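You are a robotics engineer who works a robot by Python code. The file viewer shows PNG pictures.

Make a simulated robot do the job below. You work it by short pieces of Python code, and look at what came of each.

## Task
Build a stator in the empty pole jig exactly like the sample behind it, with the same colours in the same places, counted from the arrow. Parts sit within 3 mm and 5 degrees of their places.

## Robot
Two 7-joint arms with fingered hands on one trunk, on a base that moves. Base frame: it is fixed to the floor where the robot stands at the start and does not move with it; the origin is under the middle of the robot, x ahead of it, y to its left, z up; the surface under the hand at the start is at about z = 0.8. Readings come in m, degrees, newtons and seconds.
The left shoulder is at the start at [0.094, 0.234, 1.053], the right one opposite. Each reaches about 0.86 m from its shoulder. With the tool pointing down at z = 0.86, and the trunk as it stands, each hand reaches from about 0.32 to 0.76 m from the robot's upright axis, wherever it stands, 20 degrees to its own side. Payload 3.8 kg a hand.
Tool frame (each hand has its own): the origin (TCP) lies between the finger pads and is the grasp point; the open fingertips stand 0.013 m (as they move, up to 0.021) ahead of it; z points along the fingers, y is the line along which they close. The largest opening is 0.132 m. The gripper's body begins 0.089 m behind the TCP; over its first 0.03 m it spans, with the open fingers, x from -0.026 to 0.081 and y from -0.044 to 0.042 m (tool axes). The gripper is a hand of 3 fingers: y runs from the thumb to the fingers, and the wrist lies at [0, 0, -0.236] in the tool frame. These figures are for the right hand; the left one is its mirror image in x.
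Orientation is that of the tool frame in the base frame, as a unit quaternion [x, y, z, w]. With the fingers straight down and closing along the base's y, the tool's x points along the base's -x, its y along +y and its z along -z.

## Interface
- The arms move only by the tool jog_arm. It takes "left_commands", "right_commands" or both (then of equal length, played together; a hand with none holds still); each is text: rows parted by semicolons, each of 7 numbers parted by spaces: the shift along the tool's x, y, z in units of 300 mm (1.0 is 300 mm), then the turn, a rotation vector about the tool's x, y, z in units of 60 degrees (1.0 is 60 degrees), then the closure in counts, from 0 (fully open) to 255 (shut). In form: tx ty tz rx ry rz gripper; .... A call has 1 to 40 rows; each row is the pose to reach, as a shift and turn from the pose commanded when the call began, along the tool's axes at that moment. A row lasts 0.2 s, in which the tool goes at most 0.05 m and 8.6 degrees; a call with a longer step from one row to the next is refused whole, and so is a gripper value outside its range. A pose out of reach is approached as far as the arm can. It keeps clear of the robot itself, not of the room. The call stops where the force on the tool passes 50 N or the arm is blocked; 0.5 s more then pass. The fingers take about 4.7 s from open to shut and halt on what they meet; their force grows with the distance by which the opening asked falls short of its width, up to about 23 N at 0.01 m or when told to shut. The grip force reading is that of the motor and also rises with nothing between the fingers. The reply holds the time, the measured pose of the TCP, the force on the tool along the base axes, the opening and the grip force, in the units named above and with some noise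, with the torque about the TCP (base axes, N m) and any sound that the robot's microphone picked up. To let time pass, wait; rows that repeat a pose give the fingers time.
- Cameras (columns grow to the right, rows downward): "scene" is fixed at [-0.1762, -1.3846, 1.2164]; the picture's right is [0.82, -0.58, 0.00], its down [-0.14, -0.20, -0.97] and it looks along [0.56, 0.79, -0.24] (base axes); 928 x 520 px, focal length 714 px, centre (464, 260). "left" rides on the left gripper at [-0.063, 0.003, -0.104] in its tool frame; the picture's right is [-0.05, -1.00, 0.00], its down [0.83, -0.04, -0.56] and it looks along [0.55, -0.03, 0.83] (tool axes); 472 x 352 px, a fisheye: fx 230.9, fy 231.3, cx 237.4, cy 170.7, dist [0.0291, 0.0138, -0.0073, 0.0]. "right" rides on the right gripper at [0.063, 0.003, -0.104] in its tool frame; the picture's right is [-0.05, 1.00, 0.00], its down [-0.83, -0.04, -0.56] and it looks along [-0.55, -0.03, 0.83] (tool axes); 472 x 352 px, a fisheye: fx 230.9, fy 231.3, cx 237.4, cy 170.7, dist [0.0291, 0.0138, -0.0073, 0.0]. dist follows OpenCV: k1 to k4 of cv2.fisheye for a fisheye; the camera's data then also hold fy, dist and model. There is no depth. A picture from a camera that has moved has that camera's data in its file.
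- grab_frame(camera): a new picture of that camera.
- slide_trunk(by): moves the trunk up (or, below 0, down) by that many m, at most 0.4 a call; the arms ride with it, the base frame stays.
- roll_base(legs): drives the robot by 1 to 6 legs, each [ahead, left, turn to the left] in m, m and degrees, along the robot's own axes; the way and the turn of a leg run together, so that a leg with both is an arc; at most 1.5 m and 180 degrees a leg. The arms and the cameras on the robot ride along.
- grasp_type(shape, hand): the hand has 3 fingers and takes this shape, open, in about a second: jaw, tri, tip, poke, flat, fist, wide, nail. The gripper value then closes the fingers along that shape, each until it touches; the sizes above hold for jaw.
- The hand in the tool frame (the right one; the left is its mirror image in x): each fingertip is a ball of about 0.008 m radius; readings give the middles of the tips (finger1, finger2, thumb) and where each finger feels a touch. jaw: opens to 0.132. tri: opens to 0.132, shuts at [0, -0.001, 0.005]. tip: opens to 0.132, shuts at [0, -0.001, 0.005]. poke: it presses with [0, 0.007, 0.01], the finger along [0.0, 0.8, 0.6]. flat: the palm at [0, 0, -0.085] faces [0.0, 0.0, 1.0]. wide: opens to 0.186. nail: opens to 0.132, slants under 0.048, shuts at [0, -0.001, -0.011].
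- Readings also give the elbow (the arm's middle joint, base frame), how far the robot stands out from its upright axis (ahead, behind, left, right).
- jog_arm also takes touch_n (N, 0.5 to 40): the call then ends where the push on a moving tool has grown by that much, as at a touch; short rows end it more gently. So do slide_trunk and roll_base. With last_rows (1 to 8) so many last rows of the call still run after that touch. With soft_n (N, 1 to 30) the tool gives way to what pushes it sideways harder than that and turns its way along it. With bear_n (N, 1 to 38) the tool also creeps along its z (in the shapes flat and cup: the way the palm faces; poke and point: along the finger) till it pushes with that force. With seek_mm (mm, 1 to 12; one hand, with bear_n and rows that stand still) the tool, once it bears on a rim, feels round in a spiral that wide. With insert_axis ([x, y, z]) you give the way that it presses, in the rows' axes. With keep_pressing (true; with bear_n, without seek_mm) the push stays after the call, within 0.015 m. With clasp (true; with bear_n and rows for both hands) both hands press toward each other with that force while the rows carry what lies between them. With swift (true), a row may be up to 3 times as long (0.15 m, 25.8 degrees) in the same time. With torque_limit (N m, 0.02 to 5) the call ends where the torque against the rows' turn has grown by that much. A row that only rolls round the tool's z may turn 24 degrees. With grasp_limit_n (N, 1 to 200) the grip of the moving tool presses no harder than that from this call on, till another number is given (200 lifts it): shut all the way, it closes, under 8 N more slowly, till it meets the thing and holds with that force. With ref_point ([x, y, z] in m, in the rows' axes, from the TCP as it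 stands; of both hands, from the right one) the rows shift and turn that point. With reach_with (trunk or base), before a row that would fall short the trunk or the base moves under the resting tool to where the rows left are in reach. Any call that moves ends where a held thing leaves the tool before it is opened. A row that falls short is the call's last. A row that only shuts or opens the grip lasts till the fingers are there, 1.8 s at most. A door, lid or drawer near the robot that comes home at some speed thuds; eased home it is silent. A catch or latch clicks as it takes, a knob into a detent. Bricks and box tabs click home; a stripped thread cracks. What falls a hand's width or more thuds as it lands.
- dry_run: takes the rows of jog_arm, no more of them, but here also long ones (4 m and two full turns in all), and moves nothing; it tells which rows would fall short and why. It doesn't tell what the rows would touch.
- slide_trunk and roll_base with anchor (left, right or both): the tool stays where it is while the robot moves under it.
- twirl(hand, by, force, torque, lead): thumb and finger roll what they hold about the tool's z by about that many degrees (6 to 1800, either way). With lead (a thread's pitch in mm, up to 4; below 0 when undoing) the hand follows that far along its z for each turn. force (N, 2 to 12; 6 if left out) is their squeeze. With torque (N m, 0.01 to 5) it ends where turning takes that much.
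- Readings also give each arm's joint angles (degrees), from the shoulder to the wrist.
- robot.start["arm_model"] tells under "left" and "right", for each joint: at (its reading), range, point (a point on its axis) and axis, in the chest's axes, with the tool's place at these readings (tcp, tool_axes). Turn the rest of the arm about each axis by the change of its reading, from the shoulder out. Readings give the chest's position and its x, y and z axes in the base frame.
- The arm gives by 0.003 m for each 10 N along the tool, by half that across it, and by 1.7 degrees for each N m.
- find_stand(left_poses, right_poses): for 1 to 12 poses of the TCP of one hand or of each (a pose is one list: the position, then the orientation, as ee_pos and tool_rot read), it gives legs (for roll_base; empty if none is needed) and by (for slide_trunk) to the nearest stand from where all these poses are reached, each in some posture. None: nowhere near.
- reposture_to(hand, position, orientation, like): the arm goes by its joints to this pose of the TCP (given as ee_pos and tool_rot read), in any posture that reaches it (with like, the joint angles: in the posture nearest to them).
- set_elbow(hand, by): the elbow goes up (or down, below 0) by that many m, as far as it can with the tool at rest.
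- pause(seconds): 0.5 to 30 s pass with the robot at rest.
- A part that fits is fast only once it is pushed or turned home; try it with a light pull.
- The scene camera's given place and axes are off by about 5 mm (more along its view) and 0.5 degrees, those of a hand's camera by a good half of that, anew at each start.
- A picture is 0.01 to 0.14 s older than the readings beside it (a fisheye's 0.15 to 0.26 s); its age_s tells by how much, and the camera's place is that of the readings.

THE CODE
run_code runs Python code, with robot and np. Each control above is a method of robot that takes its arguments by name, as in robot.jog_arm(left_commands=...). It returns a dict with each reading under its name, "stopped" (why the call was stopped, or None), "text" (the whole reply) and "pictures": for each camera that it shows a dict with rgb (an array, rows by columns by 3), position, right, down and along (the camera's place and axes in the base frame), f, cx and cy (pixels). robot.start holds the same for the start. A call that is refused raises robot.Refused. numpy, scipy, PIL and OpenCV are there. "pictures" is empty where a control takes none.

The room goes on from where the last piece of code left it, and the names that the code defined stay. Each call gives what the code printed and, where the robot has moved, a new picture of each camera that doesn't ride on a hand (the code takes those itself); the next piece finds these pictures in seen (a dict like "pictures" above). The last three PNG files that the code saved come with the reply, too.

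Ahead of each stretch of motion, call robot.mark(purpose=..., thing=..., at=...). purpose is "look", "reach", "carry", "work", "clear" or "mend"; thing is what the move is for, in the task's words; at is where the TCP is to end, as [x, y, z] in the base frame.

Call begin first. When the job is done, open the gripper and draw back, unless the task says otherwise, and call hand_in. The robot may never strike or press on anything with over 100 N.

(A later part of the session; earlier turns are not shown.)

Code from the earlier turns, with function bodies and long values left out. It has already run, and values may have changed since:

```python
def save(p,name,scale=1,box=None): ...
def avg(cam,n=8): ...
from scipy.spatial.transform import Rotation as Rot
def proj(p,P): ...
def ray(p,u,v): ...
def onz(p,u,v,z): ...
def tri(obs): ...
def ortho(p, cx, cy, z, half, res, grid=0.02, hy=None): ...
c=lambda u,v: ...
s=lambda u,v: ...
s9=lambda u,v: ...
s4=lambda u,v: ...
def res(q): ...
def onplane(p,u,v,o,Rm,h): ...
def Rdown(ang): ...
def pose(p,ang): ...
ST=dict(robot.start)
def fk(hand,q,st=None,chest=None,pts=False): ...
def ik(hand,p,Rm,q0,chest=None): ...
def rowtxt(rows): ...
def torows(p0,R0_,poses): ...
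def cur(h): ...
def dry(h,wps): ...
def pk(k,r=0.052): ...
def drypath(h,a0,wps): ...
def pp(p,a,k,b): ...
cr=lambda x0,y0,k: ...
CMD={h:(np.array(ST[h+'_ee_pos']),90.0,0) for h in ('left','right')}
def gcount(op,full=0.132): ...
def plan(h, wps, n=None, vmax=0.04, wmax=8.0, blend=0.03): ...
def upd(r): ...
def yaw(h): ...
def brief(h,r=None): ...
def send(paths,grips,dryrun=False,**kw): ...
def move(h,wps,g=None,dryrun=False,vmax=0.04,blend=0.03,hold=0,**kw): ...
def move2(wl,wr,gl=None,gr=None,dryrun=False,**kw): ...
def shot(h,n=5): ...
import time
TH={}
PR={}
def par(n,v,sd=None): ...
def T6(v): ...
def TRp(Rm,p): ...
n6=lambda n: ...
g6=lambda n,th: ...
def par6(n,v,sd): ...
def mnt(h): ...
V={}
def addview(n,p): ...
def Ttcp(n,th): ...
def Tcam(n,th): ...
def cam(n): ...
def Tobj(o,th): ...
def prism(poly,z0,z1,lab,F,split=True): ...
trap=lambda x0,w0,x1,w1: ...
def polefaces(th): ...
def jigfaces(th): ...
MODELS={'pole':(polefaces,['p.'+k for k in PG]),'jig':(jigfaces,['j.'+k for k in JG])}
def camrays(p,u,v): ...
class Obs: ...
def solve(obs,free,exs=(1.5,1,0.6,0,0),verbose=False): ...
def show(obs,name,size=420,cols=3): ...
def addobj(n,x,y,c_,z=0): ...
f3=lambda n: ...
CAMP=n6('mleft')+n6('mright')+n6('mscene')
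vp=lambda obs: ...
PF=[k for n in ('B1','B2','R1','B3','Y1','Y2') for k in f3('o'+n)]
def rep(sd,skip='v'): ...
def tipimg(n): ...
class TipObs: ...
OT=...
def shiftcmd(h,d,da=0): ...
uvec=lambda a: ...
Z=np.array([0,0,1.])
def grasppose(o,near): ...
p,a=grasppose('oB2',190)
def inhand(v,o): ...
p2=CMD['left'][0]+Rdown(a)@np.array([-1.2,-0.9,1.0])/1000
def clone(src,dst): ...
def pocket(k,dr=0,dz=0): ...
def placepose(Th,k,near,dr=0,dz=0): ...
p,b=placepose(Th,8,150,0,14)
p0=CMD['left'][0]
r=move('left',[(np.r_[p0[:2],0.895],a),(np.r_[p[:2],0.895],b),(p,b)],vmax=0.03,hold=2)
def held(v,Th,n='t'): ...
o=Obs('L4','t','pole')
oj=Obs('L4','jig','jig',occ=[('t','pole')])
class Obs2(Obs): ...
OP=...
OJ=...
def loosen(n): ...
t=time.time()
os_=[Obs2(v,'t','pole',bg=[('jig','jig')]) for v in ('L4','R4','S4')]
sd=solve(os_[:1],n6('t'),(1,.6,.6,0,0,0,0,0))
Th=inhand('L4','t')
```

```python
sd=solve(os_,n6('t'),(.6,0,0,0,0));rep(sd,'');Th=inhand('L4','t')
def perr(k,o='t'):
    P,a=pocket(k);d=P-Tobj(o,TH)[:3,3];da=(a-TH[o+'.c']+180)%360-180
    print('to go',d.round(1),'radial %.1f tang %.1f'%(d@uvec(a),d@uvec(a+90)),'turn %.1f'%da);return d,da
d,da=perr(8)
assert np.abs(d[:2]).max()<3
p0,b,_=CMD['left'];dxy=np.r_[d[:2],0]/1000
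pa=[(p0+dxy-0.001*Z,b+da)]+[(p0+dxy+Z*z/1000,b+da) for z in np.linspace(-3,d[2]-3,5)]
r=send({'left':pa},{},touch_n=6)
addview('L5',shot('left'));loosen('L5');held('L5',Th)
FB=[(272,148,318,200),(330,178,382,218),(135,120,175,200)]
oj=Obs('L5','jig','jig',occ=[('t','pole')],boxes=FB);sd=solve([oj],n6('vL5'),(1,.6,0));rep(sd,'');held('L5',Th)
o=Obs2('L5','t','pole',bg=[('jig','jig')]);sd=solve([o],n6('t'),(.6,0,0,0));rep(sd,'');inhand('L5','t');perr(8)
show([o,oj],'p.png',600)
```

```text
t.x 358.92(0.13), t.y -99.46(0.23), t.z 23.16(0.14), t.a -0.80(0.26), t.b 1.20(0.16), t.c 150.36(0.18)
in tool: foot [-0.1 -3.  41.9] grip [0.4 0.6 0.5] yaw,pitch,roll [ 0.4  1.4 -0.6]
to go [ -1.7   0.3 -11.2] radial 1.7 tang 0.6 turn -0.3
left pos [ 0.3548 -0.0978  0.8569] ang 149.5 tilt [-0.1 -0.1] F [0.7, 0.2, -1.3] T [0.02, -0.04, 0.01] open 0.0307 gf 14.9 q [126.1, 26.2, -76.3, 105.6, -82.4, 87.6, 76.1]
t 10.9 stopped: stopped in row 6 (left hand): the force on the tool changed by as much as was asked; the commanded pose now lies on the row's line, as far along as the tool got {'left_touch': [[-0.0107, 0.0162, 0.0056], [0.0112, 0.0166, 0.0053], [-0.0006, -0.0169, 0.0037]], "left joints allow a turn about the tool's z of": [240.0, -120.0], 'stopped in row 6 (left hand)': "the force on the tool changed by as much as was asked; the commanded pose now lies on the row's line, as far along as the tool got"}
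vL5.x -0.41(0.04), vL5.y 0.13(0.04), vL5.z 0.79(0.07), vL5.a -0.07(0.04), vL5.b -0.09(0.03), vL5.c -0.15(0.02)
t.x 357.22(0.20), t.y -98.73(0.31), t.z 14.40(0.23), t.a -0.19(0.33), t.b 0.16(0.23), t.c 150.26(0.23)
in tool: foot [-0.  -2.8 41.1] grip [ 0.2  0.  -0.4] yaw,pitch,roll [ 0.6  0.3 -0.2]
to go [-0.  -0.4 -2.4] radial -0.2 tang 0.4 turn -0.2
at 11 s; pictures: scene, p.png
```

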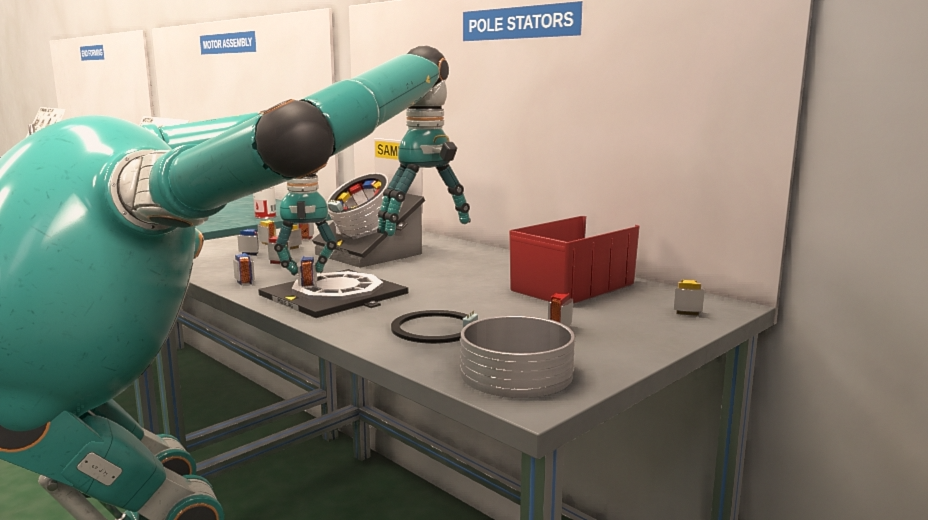

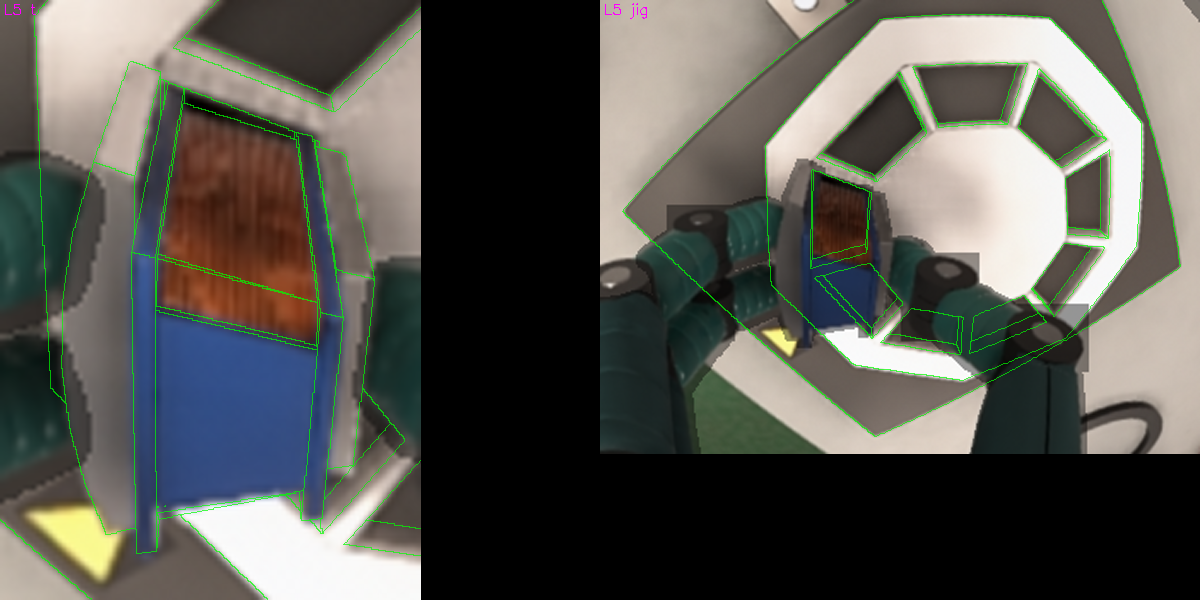

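```python
def fixcmd(h,pa):
    m=cur(h)[0];CMD[h]=(np.r_[0.6*pa[-1][0][:2]+0.4*m[:2],m[2]],pa[-1][1],CMD[h][2])
fixcmd('left',pa)
def release(h,thing,op=0.048):
    p0,b,_=CMD[h]
    robot.mark(purpose='clear',thing=thing,at=p0.tolist())
    return send({h:[(p0,b)]},{h:gcount(op)})
def drywps(h,wps):
    out=[];p,a,_=CMD[h]
    for q,b in wps:
        q=np.array(q);n=max(1,int(np.ceil(abs(b-a)/45)))
        for i in range(1,n+1): out.append((p+(q-p)*i/n,a+(b-a)*i/n))
        p,a=q,b
    return len(out),send({h:out},{},True)
release('left','blue pole')
p,a=grasppose('oB3',220);q,b=placepose(Th,2,270)
p0,a0,_=CMD['left']
W=[(np.r_[p0[:2],0.91],a0),(np.r_[p[:2],0.905],a),(np.r_[p[:2],0.88],a)]
print(drywps('left',W+[(p,a),(np.r_[p[:2],0.925],a),(np.r_[q[:2],0.925],b),(q,b)]))
robot.mark(purpose='reach',thing='blue pole',at=p.tolist())
r=move('left',W,gcount(0.054),blend=0.02,hold=1)
addview('L6',shot('left'));loosen('L6')
o=Obs('L6','oB3','pole');sd=solve([o],f3('oB3')+['vL6.z'],(1.5,1,.6,0,0,0));rep(sd,'');inhand('L6','oB3')
save(V['L6'],'l.png',2);show([o],'p.png',500)
```

```text
left pos [ 0.3549 -0.0979  0.8569] ang 149.5 tilt [-0.3 -0. ] F [-0.2, -0.9, -0.1] T [0.06, -0.03, 0.01] open 0.0478 gf 0.0 q [126.1, 26.2, -76.3, 105.6, -82.4, 87.6, 76.1]
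t 12.1 stopped: None {'left_mean force': [-0.03, 0.0, -0.27], 'right_mean force': [0.07, -0.2, 0.12], "left joints allow a turn about the tool's z of": [240.0, -120.0]}
(9, 'every row is in reach')
left pos [0.3753 0.2915 0.8783] ang 223.8 tilt [ 0.1 -0. ] F [0.0, 0.4, -0.1] T [-0.02, -0.02, 0.02] open 0.0535 gf 0.0 q [110.0, 102.1, -71.6, 134.7, -75.3, 84.9, 102.4]
t 15.2 stopped: None {"left joints allow a turn about the tool's z of": [270.0, -70.0]}
oB3.x 376.01(0.15), oB3.y 295.04(0.15), oB3.c 223.74(0.30), vL6.z -0.01(0.36)
in tool: foot [-2.2 -2.9 77.7] grip [-2.1 -0.3 36.2] yaw,pitch,roll [-0.1 -0.  -0.1]
at 15 s; pictures: scene, l.png, p.png
```

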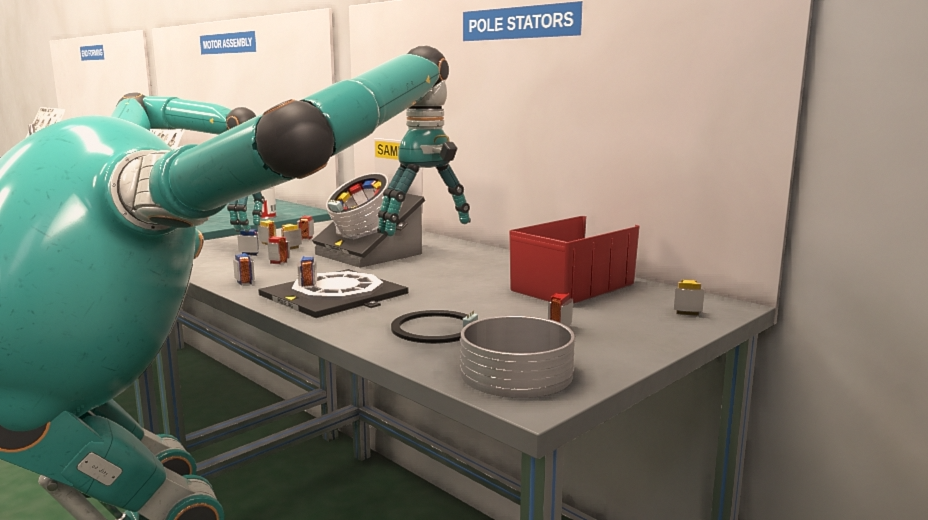

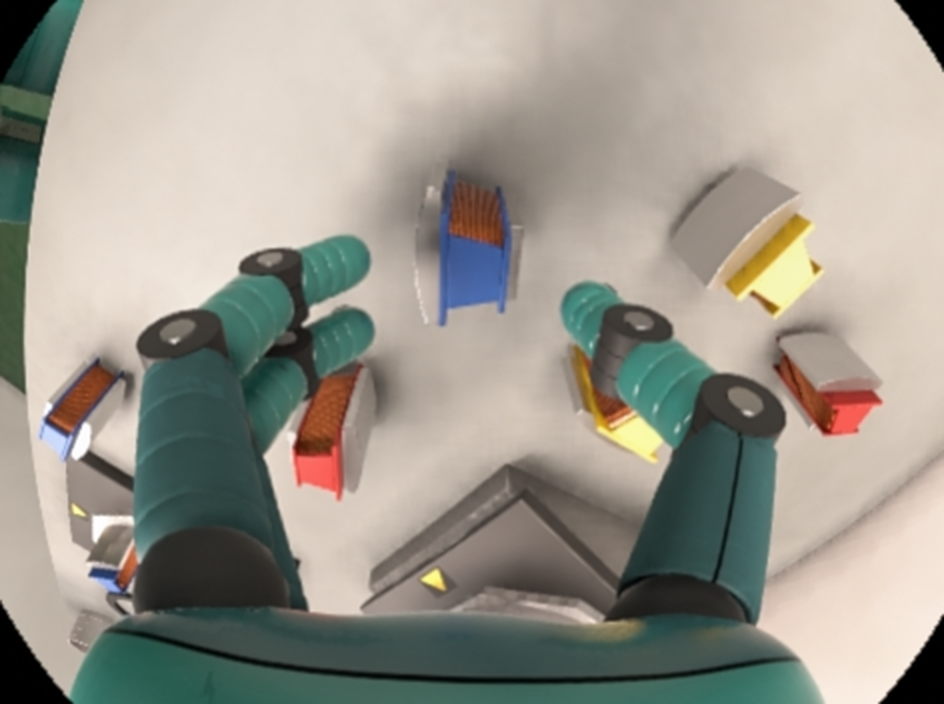

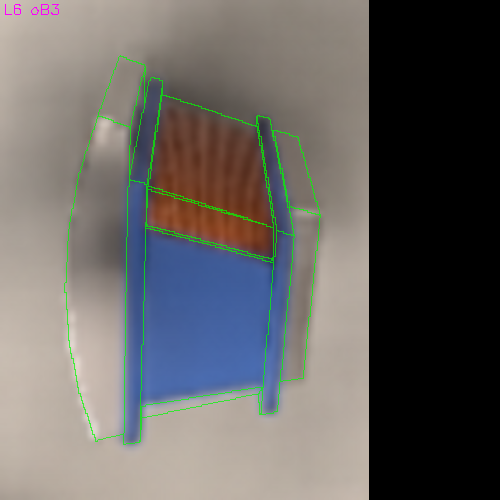

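```python
NV=[6]
def view(h):
    NV[0]+=1;n={'left':'L','right':'R','scene':'S'}[h]+str(NV[0]);addview(n,shot(h,4))
    if h!='scene': loosen(n)
    return n
v=view('left');clone('oB3','t');solve([Obs(v,'t','pole')],f3('t'),(.6,0,0));inhand(v,'t')
def grasp(h,o,frac=0.6):
    p,a=grasppose(o,CMD[h][1]);e=cur(h)[0]-CMD[h][0];p=p-frac*e
    pa=plan(h,[(p+0.022*Z,a),(p,a)],vmax=0.015,blend=0.01);n=len(pa)
    return send({h:pa+[pa[-1]]*3},{h:[gcount(0.048)]*n+[gcount(0.043),255,255]},grasp_limit_n=15)
r=grasp('left','oB3')
v=view('left');clone('oB3','t');solve([Obs(v,'t','pole')],n6('t'),(1,.6,0,0,0));Th=inhand(v,'t')
assert 0.028<ST['left_opening']<0.034
q,b=placepose(Th,2,270,0,15);p0,a,_=CMD['left']
W=[(np.r_[p0[:2],0.935],a),(np.r_[0.375,0.0,0.935],a+20),(np.r_[q[:2],0.935],b),(q,b)]
print(move('left',W,dryrun=True))
```

```text
in tool: foot [-2.2 -2.9 77.7] grip [-2.1 -0.3 36.2] yaw,pitch,roll [-0.1 -0.  -0.1]
left pos [0.3731 0.2942 0.8411] ang 223.8 tilt [ 0.1 -0. ] F [-0.6, 0.4, 1.1] T [-0.01, 0.02, 0.01] open 0.0303 gf 14.8 q [105.2, 101.6, -73.8, 136.1, -80.8, 80.2, 103.2]
t 18.1 stopped: None {'left_mean force': [0.33, 0.22, 0.14], 'left_touch': [[-0.0107, 0.0172, 0.0047], [0.0105, 0.0169, 0.0047], [0.0, -0.0171, 0.0045]], 'right_mean force': [0.05, -0.06, -0.28], "left joints allow a turn about the tool's z of": [270.0, -60.0]}
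in tool: foot [ 0.9 -3.1 40.5] grip [ 0.5 -0.3 -1. ] yaw,pitch,roll [0.3 0.3 0.7]
every row is in reach
at 18 s; pictures: scene
```

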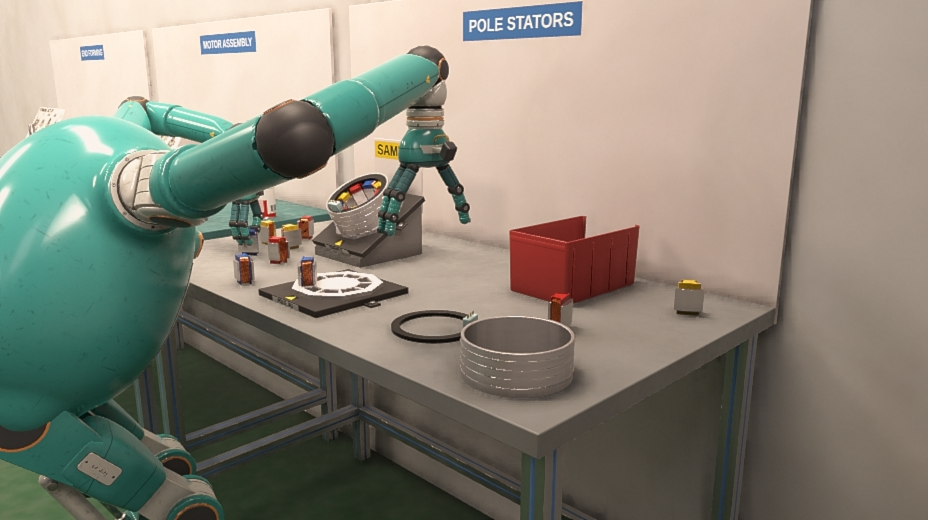

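```python
shiftcmd('left',[0,0,-1.7])
PLACED=[]
def setplaced(k):
    P,a=pocket(k);addobj('k%d'%k,P[0],P[1],a,12.2);PLACED.append(('k%d'%k,'pole'))
setplaced(8)
FBR=[(472-b[2],b[1],472-b[0],b[3]+6) for b in FB]
def measure(h,k,Th,extra=('scene',),pic=True):
    v=view(h);held(v,Th);fb=FB if h=='left' else FBR
    oj=Obs(v,'jig','jig',occ=[('t','pole')]+PLACED,boxes=fb);sd=solve([oj],n6('v'+v),(1,.6,0));rep(sd,'');held(v,Th)
    vs=[v]+[view(e) for e in extra]
    for e in vs[1:]:
        if e[0]!='S': solve([Obs(e,'jig','jig',occ=[('t','pole')]+PLACED)],n6('v'+e),(1,.6,0))
    os_=[Obs2(e,'t','pole',bg=[('jig','jig')]+PLACED,w=1 if e==v else .5) for e in vs]
    sd=solve(os_,n6('t'),(1,.6,.6,0,0,0,0,0));rep(sd,'');Th=inhand(v,'t');d,da=perr(k)
    if pic: show(os_+[oj],'p.png',480,4)
    return Th,d,da,v
robot.mark(purpose='carry',thing='blue pole',at=placepose(Th,2,270)[0].tolist())
r=move('left',W,hold=2)
Th,d,da,v=measure('left',2,Th,('right','scene'))
```

```text
left pos [ 0.4039 -0.1844  0.8689] ang 269.8 tilt [-0.2  0. ] F [0.3, -1.0, -4.2] T [-0.01, -0.03, 0.0] open 0.0302 gf 15.3 q [152.5, 11.3, -106.3, 77.1, -49.4, 66.2, 172.2]
t 22.2 stopped: None {'left_mean force': [-0.19, -0.09, -3.2], 'left_touch': [[-0.0107, 0.0171, 0.0052], [0.0108, 0.0169, 0.005], [0.0, -0.0172, 0.0047]], 'right_mean force': [0.33, -0.25, 0.14], "left joints allow a turn about the tool's z of": [350.0, -20.0]}
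vL9.x -0.20(0.06), vL9.y 0.36(0.06), vL9.z 0.45(0.08), vL9.a -0.08(0.05), vL9.b -0.23(0.04), vL9.c -0.10(0.03)
t.x 403.63(0.20), t.y -181.65(0.15), t.z 26.30(0.18), t.a -0.77(0.24), t.b 0.44(0.17), t.c -89.73(0.18)
in tool: foot [ 0.3 -3.2 41.5] grip [ 0.5 -0.2  0.1] yaw,pitch,roll [ 0.4  0.5 -0.3]
to go [  1.3  -0.1 -14.3] radial 0.1 tang 1.3 turn -0.2
at 22 s; pictures: scene, p.png
```

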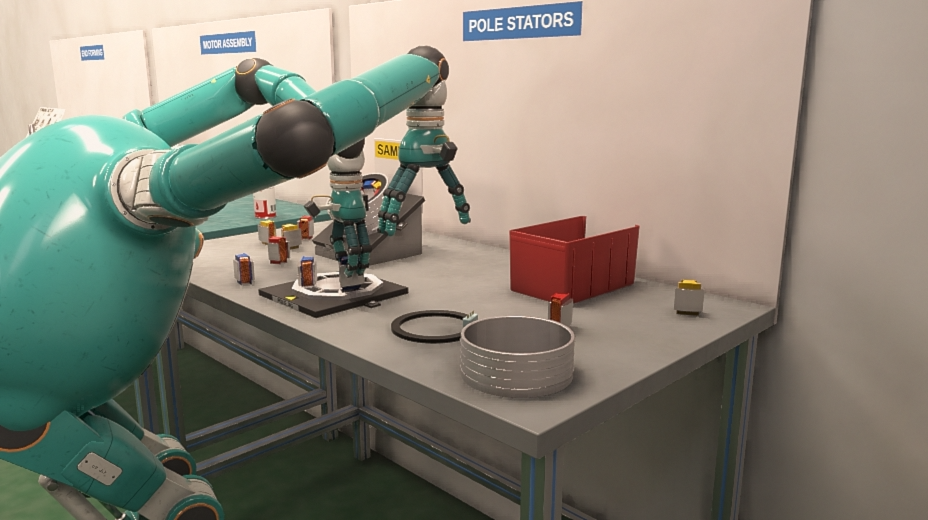

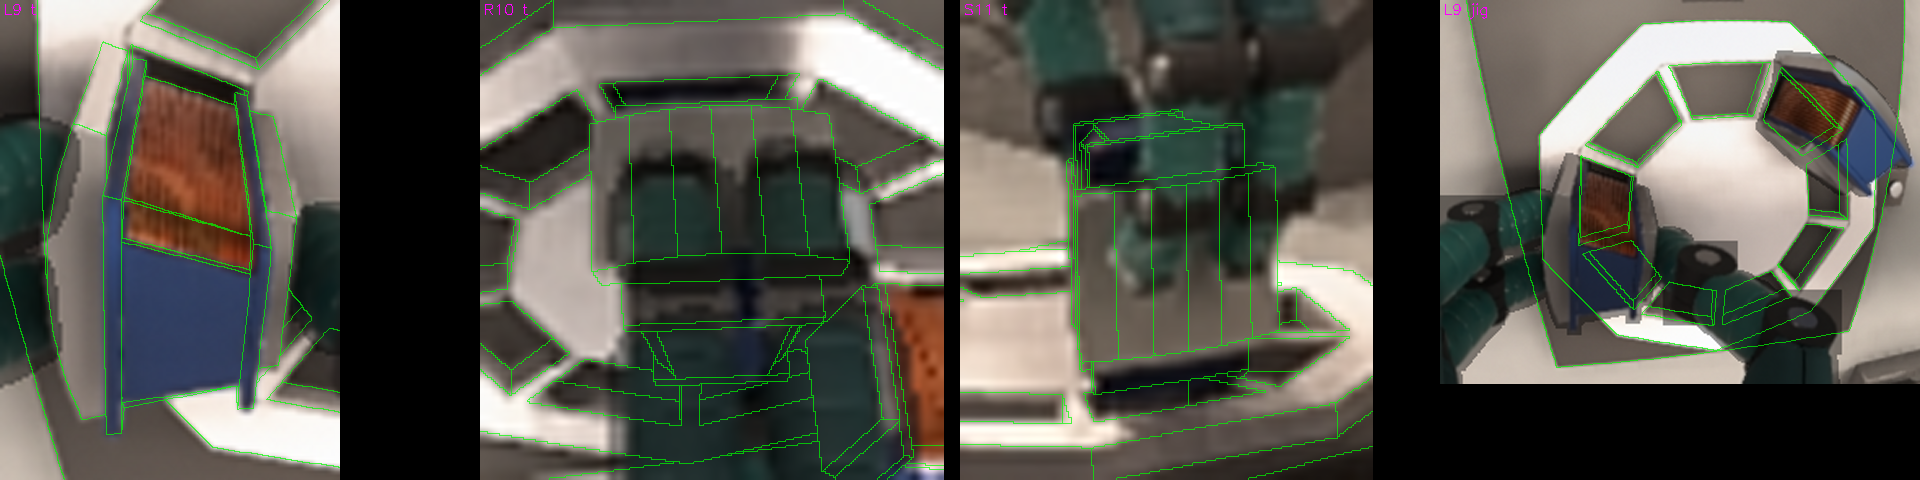

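```python
def insert(h,k,Th,d,da,touch=6):
    assert np.abs(d[:2]).max()<8
    p0,b,_=CMD[h];dxy=np.r_[d[:2],0]/1000
    pre=[(p0+dxy*0.6,b+da*0.6)] if np.linalg.norm(d[:2])>2.5 else []
    z1=min(0,d[2]+11.5)
    pa=pre+[(p0+dxy+z1/1000*Z,b+da)]+[(p0+dxy+Z*z/1000,b+da) for z in list(np.linspace(z1-1.5,d[2]+2,3))+[d[2]+0.5,d[2]-1,d[2]-2.5]]
    r=send({h:pa},{},touch_n=touch)
    if r['stopped']: fixcmd(h,pa)
    return measure(h,k,Th,('scene',))
Th2,d,da,v=insert('left',2,Th,d,da)
```

```text
left pos [ 0.4039 -0.184   0.8561] ang 269.8 tilt [-0.2  0. ] F [-1.1, 0.3, -1.2] T [0.01, -0.01, 0.04] open 0.0302 gf 14.6 q [151.5, 10.6, -107.0, 77.0, -50.2, 65.1, 172.4]
t 24.3 stopped: stopped in row 7 (left hand): the force on the tool changed by as much as was asked; the commanded pose now lies on the row's line, as far along as the tool got {'left_touch': [[-0.0108, 0.0171, 0.0058], [0.0113, 0.0164, 0.005], [0.0001, -0.0172, 0.0045]], "left joints allow a turn about the tool's z of": [350.0, -20.0], 'stopped in row 7 (left hand)': "the force on the tool changed by as much as was asked; the commanded pose now lies on the row's line, as far along as the tool got"}
vL12.x 0.93(0.06), vL12.y 0.88(0.06), vL12.z 0.15(0.08), vL12.a -0.29(0.05), vL12.b 0.16(0.04), vL12.c 0.13(0.03)
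t.x 405.54(0.23), t.y -181.78(0.16), t.z 14.97(0.19), t.a 1.14(0.28), t.b 0.22(0.18), t.c -90.02(0.18)
in tool: foot [ 0.7 -3.3 40.4] grip [-0.1 -0.3 -1.1] yaw,pitch,roll [0.3 0.5 1.2]
to go [-0.6  0.  -3. ] radial -0.0 tang -0.6 turn 0.1
at 24 s; pictures: scene, p.png
```

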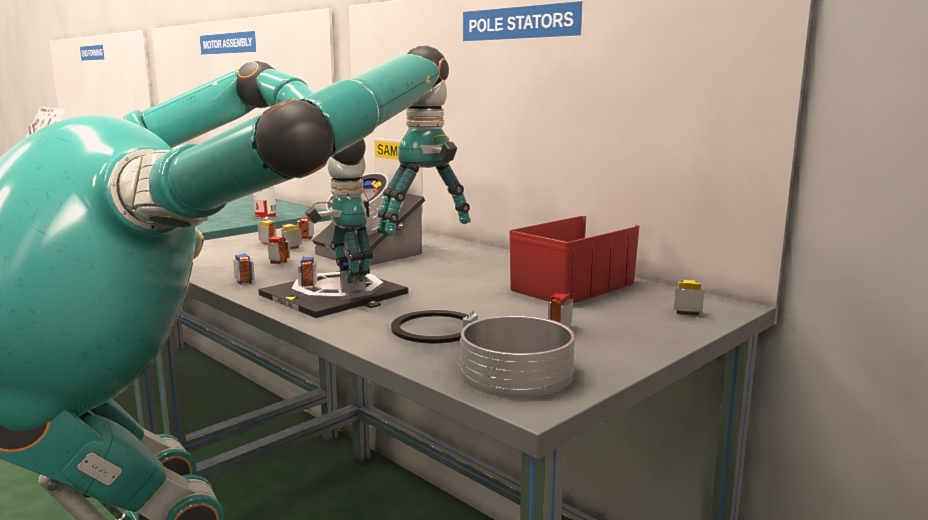

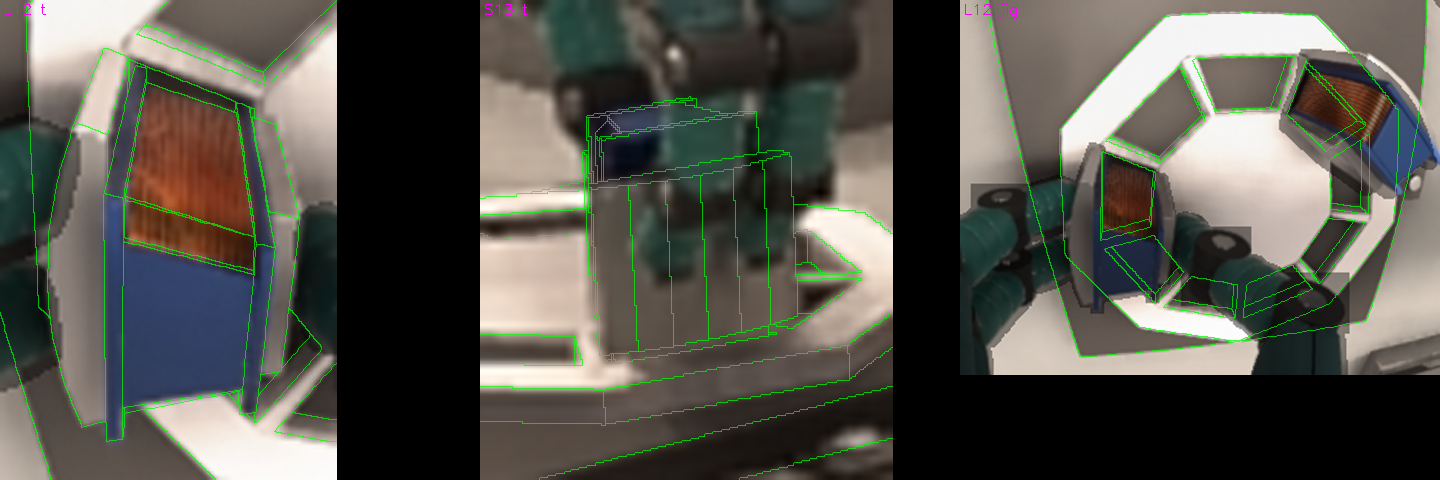

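```python
release('left','blue pole');setplaced(2)
v=view('left');oj=Obs(v,'jig','jig',occ=PLACED,boxes=FB);solve([oj],n6('v'+v),(1,.6,0))
for k in (2,8):
    clone('k%d'%k,'t');o=Obs2(v,'t','pole',bg=[('jig','jig')]);sd=solve([o],n6('t'),(1,.6,0,0,0,0));rep(sd,'');perr(k)
p,a=grasppose('oY1',280);q,b=placepose(Th,1,230);p0,a0,_=CMD['left']
W=[(np.r_[p0[:2],0.912],a0),(np.r_[0.42,0.18,0.912],a),(np.r_[p[:2],0.905],a),(np.r_[p[:2],0.88],a)]
print(move('left',W+[(p,a),(np.r_[p[:2],0.925],a)],dryrun=True))
p,a=grasppose('oY2',190)
W2=[(np.r_[p0[:2],0.912],a0),(np.r_[0.42,0.18,0.912],a+25),(np.r_[p[:2],0.905],a),(np.r_[p[:2],0.88],a)]
print(move('left',W2+[(p,a),(np.r_[p[:2],0.925],a)],dryrun=True))
save(V[v],'l.png',2)
```

```text
left pos [ 0.404  -0.1846  0.8549] ang 269.8 tilt [-0.2  0. ] F [1.3, -0.3, 0.3] T [0.02, 0.0, -0.05] open 0.0473 gf 0.1 q [151.4, 10.6, -107.0, 77.0, -50.2, 65.0, 172.3]
t 25.4 stopped: None {'left_mean force': [-0.24, 0.1, 0.38], 'right_mean force': [0.27, 0.14, -0.05], "left joints allow a turn about the tool's z of": [350.0, -20.0]}
t.x 405.96(0.26), t.y -182.11(0.15), t.z 14.54(0.21), t.a 1.58(0.28), t.b -0.15(0.18), t.c 269.94(0.16)
to go [-1.   0.4 -2.5] radial -0.4 tang -1.0 turn 0.1
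t.x 356.39(0.11), t.y -99.66(0.21), t.z 14.79(0.21), t.a 0.29(0.22), t.b 0.44(0.16), t.c 510.00(0.17)
to go [ 0.8  0.5 -2.8] radial -0.4 tang -0.9 turn 0.0
every row is in reach
every row is in reach
at 25 s; pictures: scene, l.png
```

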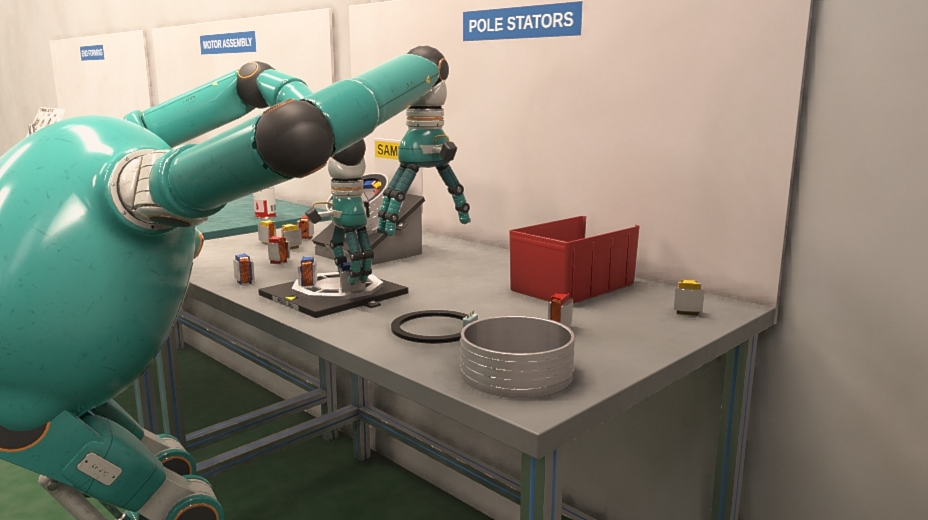

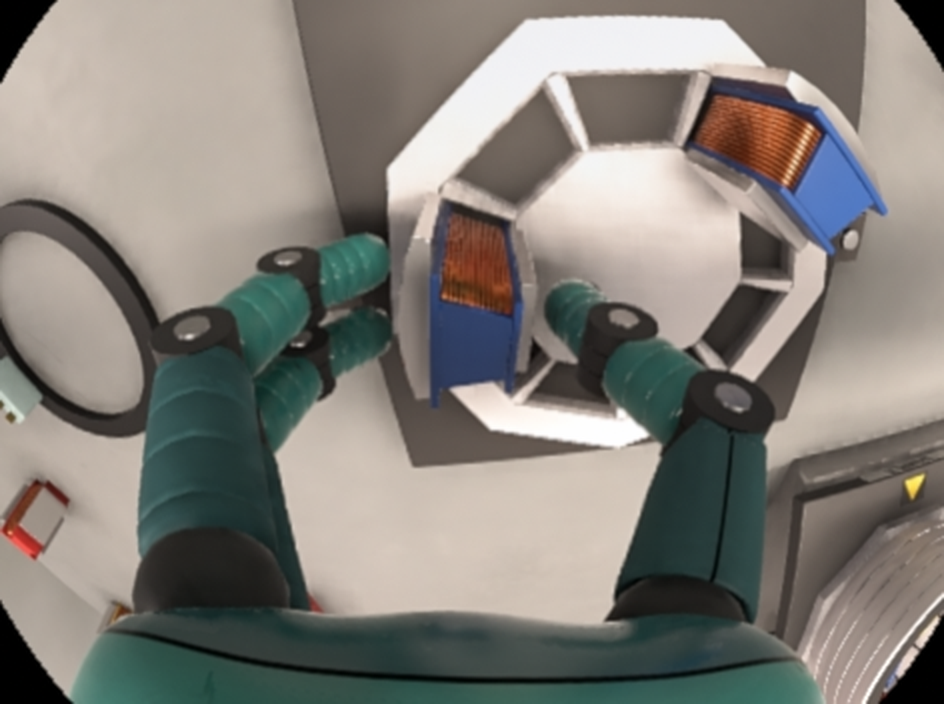

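```python
for k in (2,8): TH['k%d.z'%k]=14
p0,a0,_=CMD['left'];shiftcmd('left',[0,0,-0.8])
robot.mark(purpose='look',thing='sample',at=[0.485,0.11,1.005])
r=move('left',[(np.r_[p0[:2],0.915],a0),((0.45,0.0,0.99),277),((0.485,0.11,1.005),280)],gcount(0.06),blend=0.02)
vS=view('left');save(V[vS],'l.png',3)
```

```text
left pos [0.4864 0.111  1.0053] ang 280.0 tilt [ 0.2 -0.1] F [0.3, 0.0, -0.6] T [-0.01, -0.01, 0.0] open 0.0593 gf 0.1 q [160.5, 60.0, -112.5, 98.7, -51.5, 80.6, 158.6]
t 27.9 stopped: None {"left joints allow a turn about the tool's z of": [340.0, -20.0]}
at 28 s; pictures: scene, l.png
```

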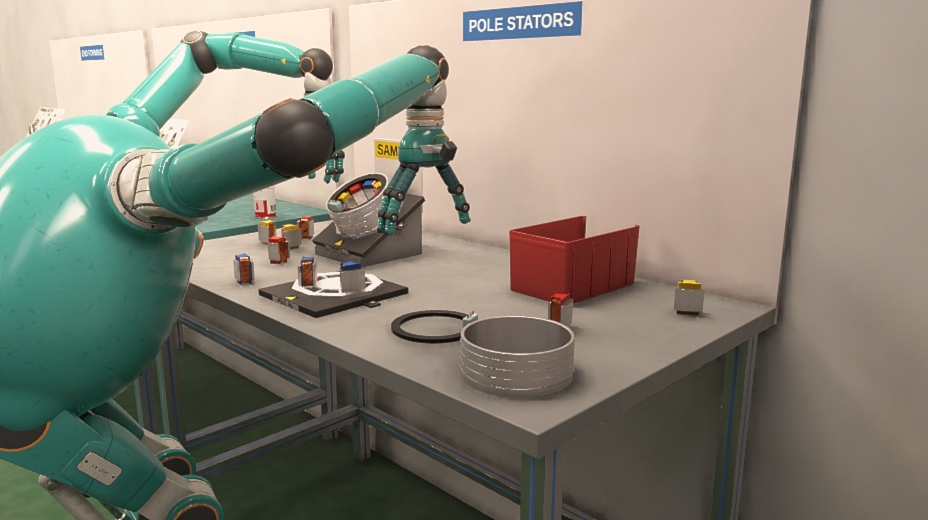

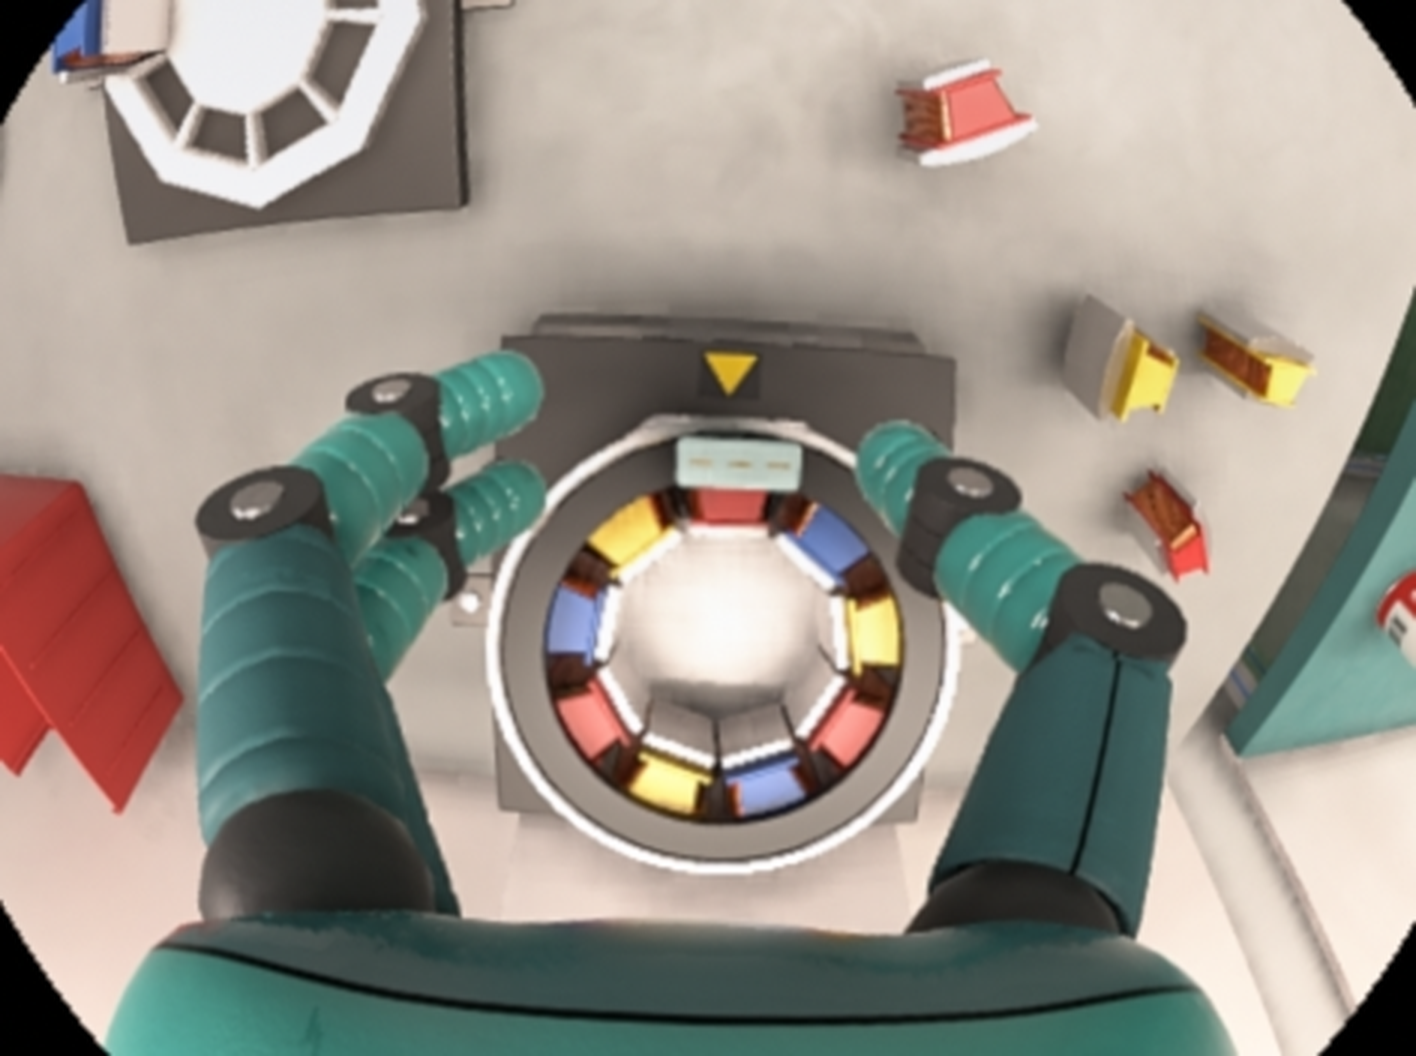

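```python
p,a=grasppose('oY1',280)
W=[((0.478,0.27,0.97),a),(np.r_[p[:2],0.92],a),(np.r_[p[:2],0.88],a)]
print(move('left',W+[(p,a)],dryrun=True))
robot.mark(purpose='reach',thing='yellow pole',at=p.tolist())
r=move('left',W,gcount(0.052),blend=0.02,hold=2)
def look(h,o,pic=True):
    v=view(h);ob=Obs(v,o,'pole');sd=solve([ob],f3(o)+['v'+v+'.z'],(2,1.5,1,.6,0,0,0));rep(sd,'');inhand(v,o)
    print('cmd err',((cur(h)[0]-CMD[h][0])*1000).round(1),'rms',ob.rms)
    if pic: save(V[v],'l.png',2);show([ob],'p.png',500)
    return v
v=look('left','oY1')
```

```text
every row is in reach
left pos [0.4753 0.2951 0.88  ] ang 281.0 tilt [0.1 0.1] F [-0.9, 0.0, 0.9] T [-0.02, -0.01, -0.01] open 0.0514 gf 0.1 q [145.0, 88.3, -115.7, 112.8, -71.8, 75.6, 147.2]
t 30.2 stopped: None {'left_mean force': [0.06, -0.61, -0.38], 'right_mean force': [0.35, -0.44, -0.09], "left joints allow a turn about the tool's z of": [320.0, -20.0]}
oY1.x 474.14(0.19), oY1.y 299.10(0.09), oY1.c 279.97(0.27), vL16.z 0.33(0.39)
in tool: foot [-0.5 -4.  79.1] grip [-0.5 -1.5 37.6] yaw,pitch,roll [-1.  -0.1 -0.1]
cmd err [-0.8 -0.6  0. ] rms 8.198394
at 30 s; pictures: scene, l.png, p.png
```

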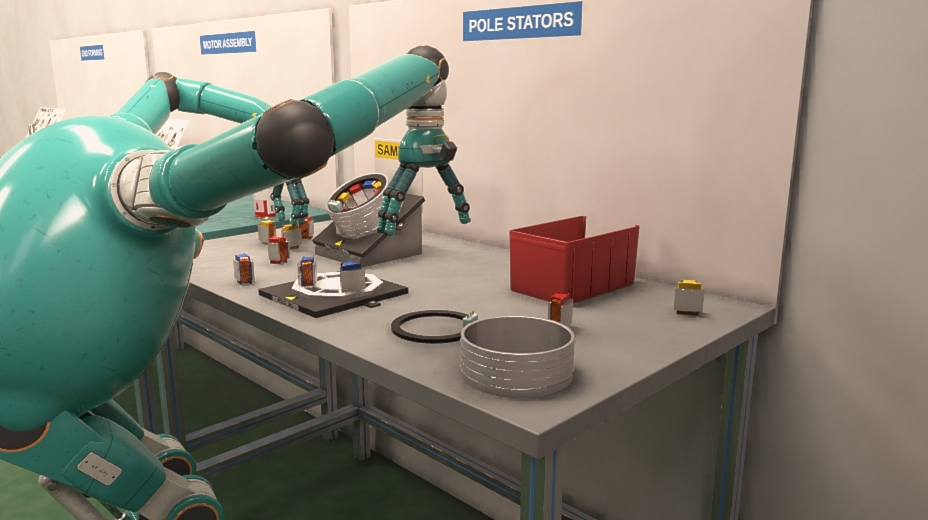

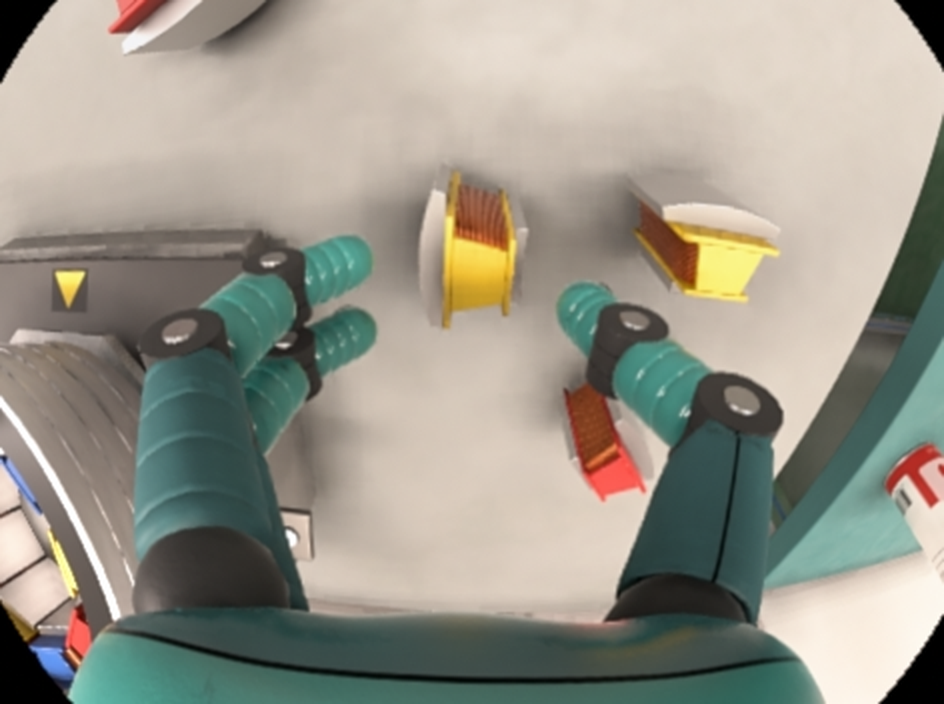

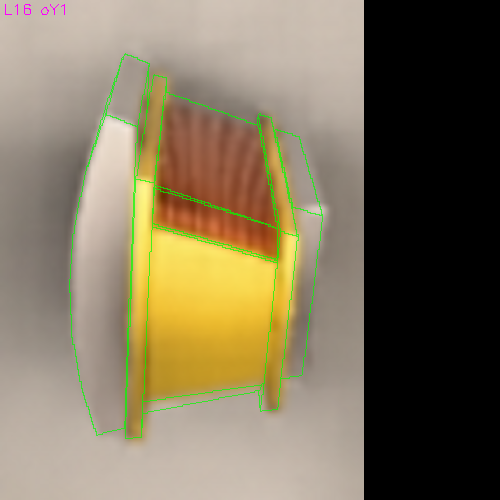

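```python
def afterg(h,o):
    v=view(h);clone(o,'t');solve([Obs(v,'t','pole')],n6('t'),(1,.6,0,0,0));Th=inhand(v,'t')
    assert 0.028<ST[h+'_opening']<0.034 and abs(Th[0,3])<4
    return Th
r=grasp('left','oY1');Th=afterg('left','oY1')
def carryW(h,k,Th,near,via=()):
    p0,a,_=CMD[h];q,b=placepose(Th,k,near,4,15.5);q2,_=placepose(Th,k,near,13,0)
    return [(np.r_[p0[:2],0.935],a)]+[(np.r_[x,y,0.935],a+(b-a)*f) for x,y,f in via]+[(np.r_[q2[:2],0.935],b),(q,b)]
W=carryW('left',1,Th,230,[(0.41,0.18,0.25)])
print(move('left',W,dryrun=True))
robot.mark(purpose='carry',thing='yellow pole',at=placepose(Th,1,230)[0].tolist())
r=move('left',W,hold=2,blend=0.025)
Th,d,da,v=measure('left',1,Th,('right','scene'))
```

```text
left pos [0.4754 0.2965 0.8423] ang 280.2 tilt [-0.1 -0. ] F [0.2, 0.7, -0.5] T [-0.05, -0.01, 0.02] open 0.031 gf 14.6 q [140.4, 87.6, -116.6, 114.0, -75.2, 70.7, 147.7]
t 33.5 stopped: None {'left_mean force': [-0.21, 0.31, 0.13], 'left_touch': [[-0.0112, 0.0165, 0.0058], [0.011, 0.0167, 0.0048], [0.0002, -0.0183, 0.0044]], 'right_mean force': [0.06, -0.05, -0.12], "left joints allow a turn about the tool's z of": [320.0, -20.0]}
in tool: foot [-0.6 -3.5 40.3] grip [-0.6 -0.7 -1.2] yaw,pitch,roll [ 0.3  0.3 -0. ]
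every row is in reach
left pos [ 0.3658 -0.1757  0.868 ] ang 229.8 tilt [-0.2  0.2] F [-0.7, -0.3, -2.4] T [-0.04, -0.01, 0.0] open 0.03 gf 14.9 q [147.4, 14.6, -96.1, 86.2, -61.1, 70.3, 144.2]
t 37.6 stopped: None {'left_mean force': [-0.31, -0.06, -3.51], 'left_touch': [[-0.0106, 0.0162, 0.0046], [0.0115, 0.0167, 0.0052], [-0.0004, -0.0177, 0.0042]], 'right_mean force': [0.04, -0.32, -0.25], "left joints allow a turn about the tool's z of": [320.0, -50.0]}
vL18.x 0.53(0.07), vL18.y -0.23(0.06), vL18.z -0.02(0.11), vL18.a -0.09(0.05), vL18.b 0.23(0.05), vL18.c -0.29(0.03)
t.x 369.12(0.20), t.y -173.47(0.16), t.z 26.36(0.16), t.a -0.44(0.25), t.b 0.43(0.16), t.c -129.42(0.18)
in tool: foot [ 0.6 -3.7 41. ] grip [ 0.9 -0.7 -0.4] yaw,pitch,roll [ 0.5  0.5 -0.4]
to go [  0.4   4.6 -14.4] radial -3.8 tang -2.6 turn -0.5
at 38 s; pictures: scene, p.png
```

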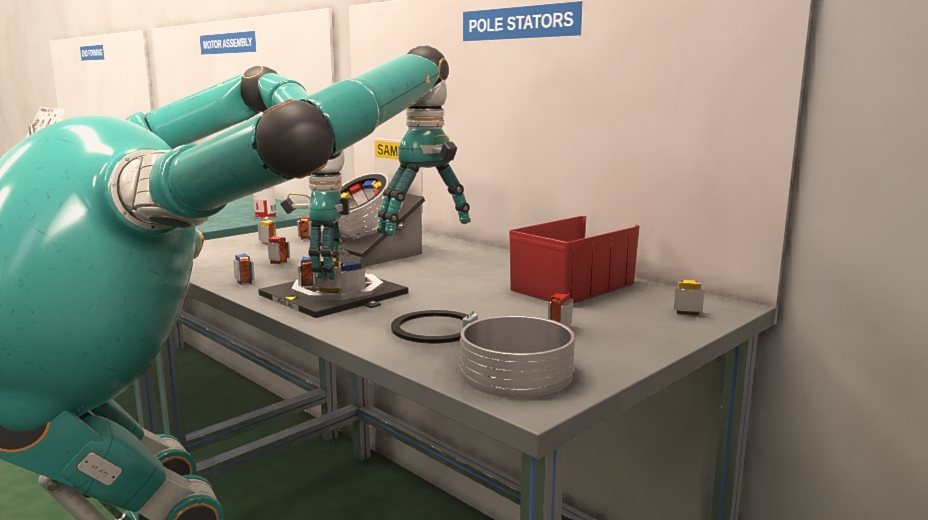

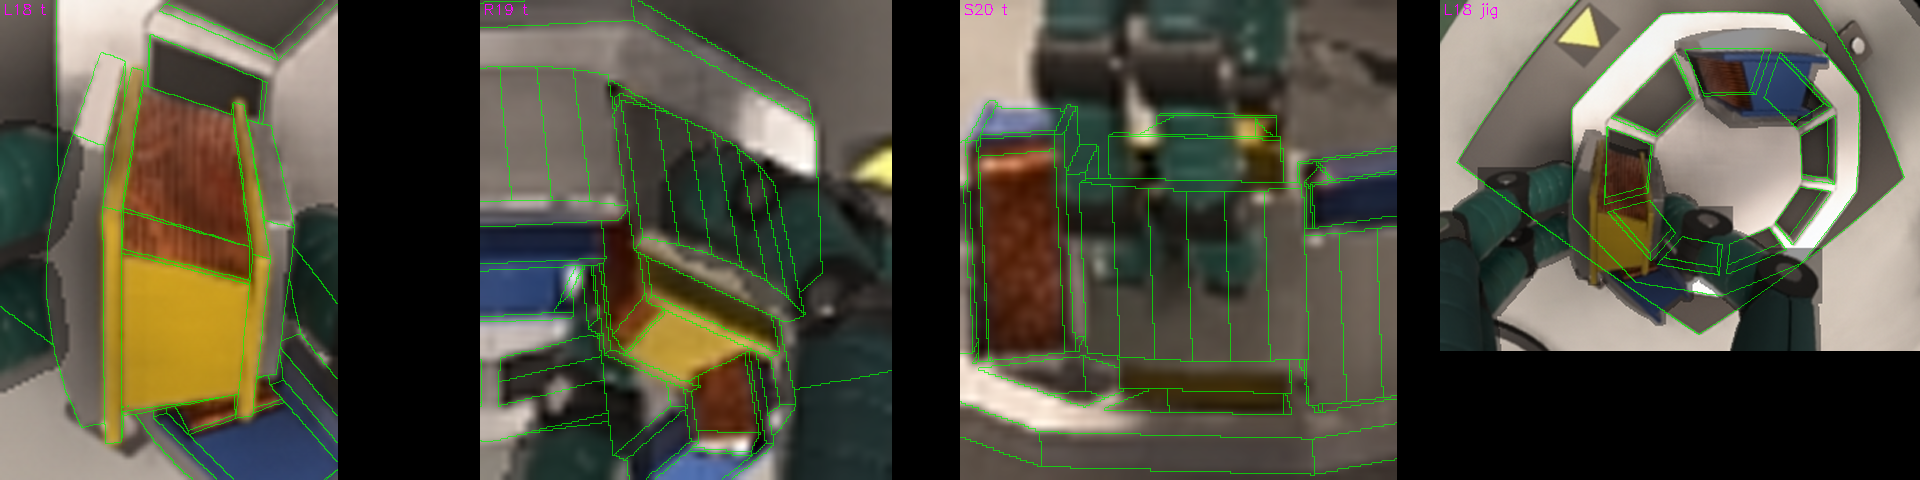

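```python
d[:2]+=0.3*uvec(320)[:2]
Th2,d,da,v=insert('left',1,Th,d,da*0.6)
```

```text
left pos [ 0.3665 -0.1701  0.8577] ang 229.3 tilt [-0.1  0. ] F [-0.2, 0.9, -0.7] T [-0.01, -0.05, 0.01] open 0.03 gf 15.1 q [146.6, 14.9, -96.9, 87.5, -62.1, 69.1, 144.4]
t 39.7 stopped: stopped in row 8 (left hand): the force on the tool changed by as much as was asked; the commanded pose now lies on the row's line, as far along as the tool got {'left_touch': [[-0.0111, 0.0167, 0.005], [0.0115, 0.017, 0.0041], [0.0004, -0.0185, 0.0044]], "left joints allow a turn about the tool's z of": [320.0, -50.0], 'stopped in row 8 (left hand)': "the force on the tool changed by as much as was asked; the commanded pose now lies on the row's line, as far along as the tool got"}
vL21.x 1.07(0.07), vL21.y 0.55(0.06), vL21.z 1.13(0.10), vL21.a -0.17(0.05), vL21.b 0.13(0.06), vL21.c -0.21(0.04)
t.x 370.09(0.21), t.y -169.34(0.19), t.z 15.30(0.19), t.a 0.42(0.27), t.b 0.17(0.16), t.c -129.80(0.18)
in tool: foot [ 1.2 -3.6 40.6] grip [ 0.9 -0.7 -0.8] yaw,pitch,roll [0.7 0.4 0.4]
to go [-0.6  0.5 -3.3] radial 0.0 tang -0.7 turn -0.2
at 40 s; pictures: scene, p.png
```

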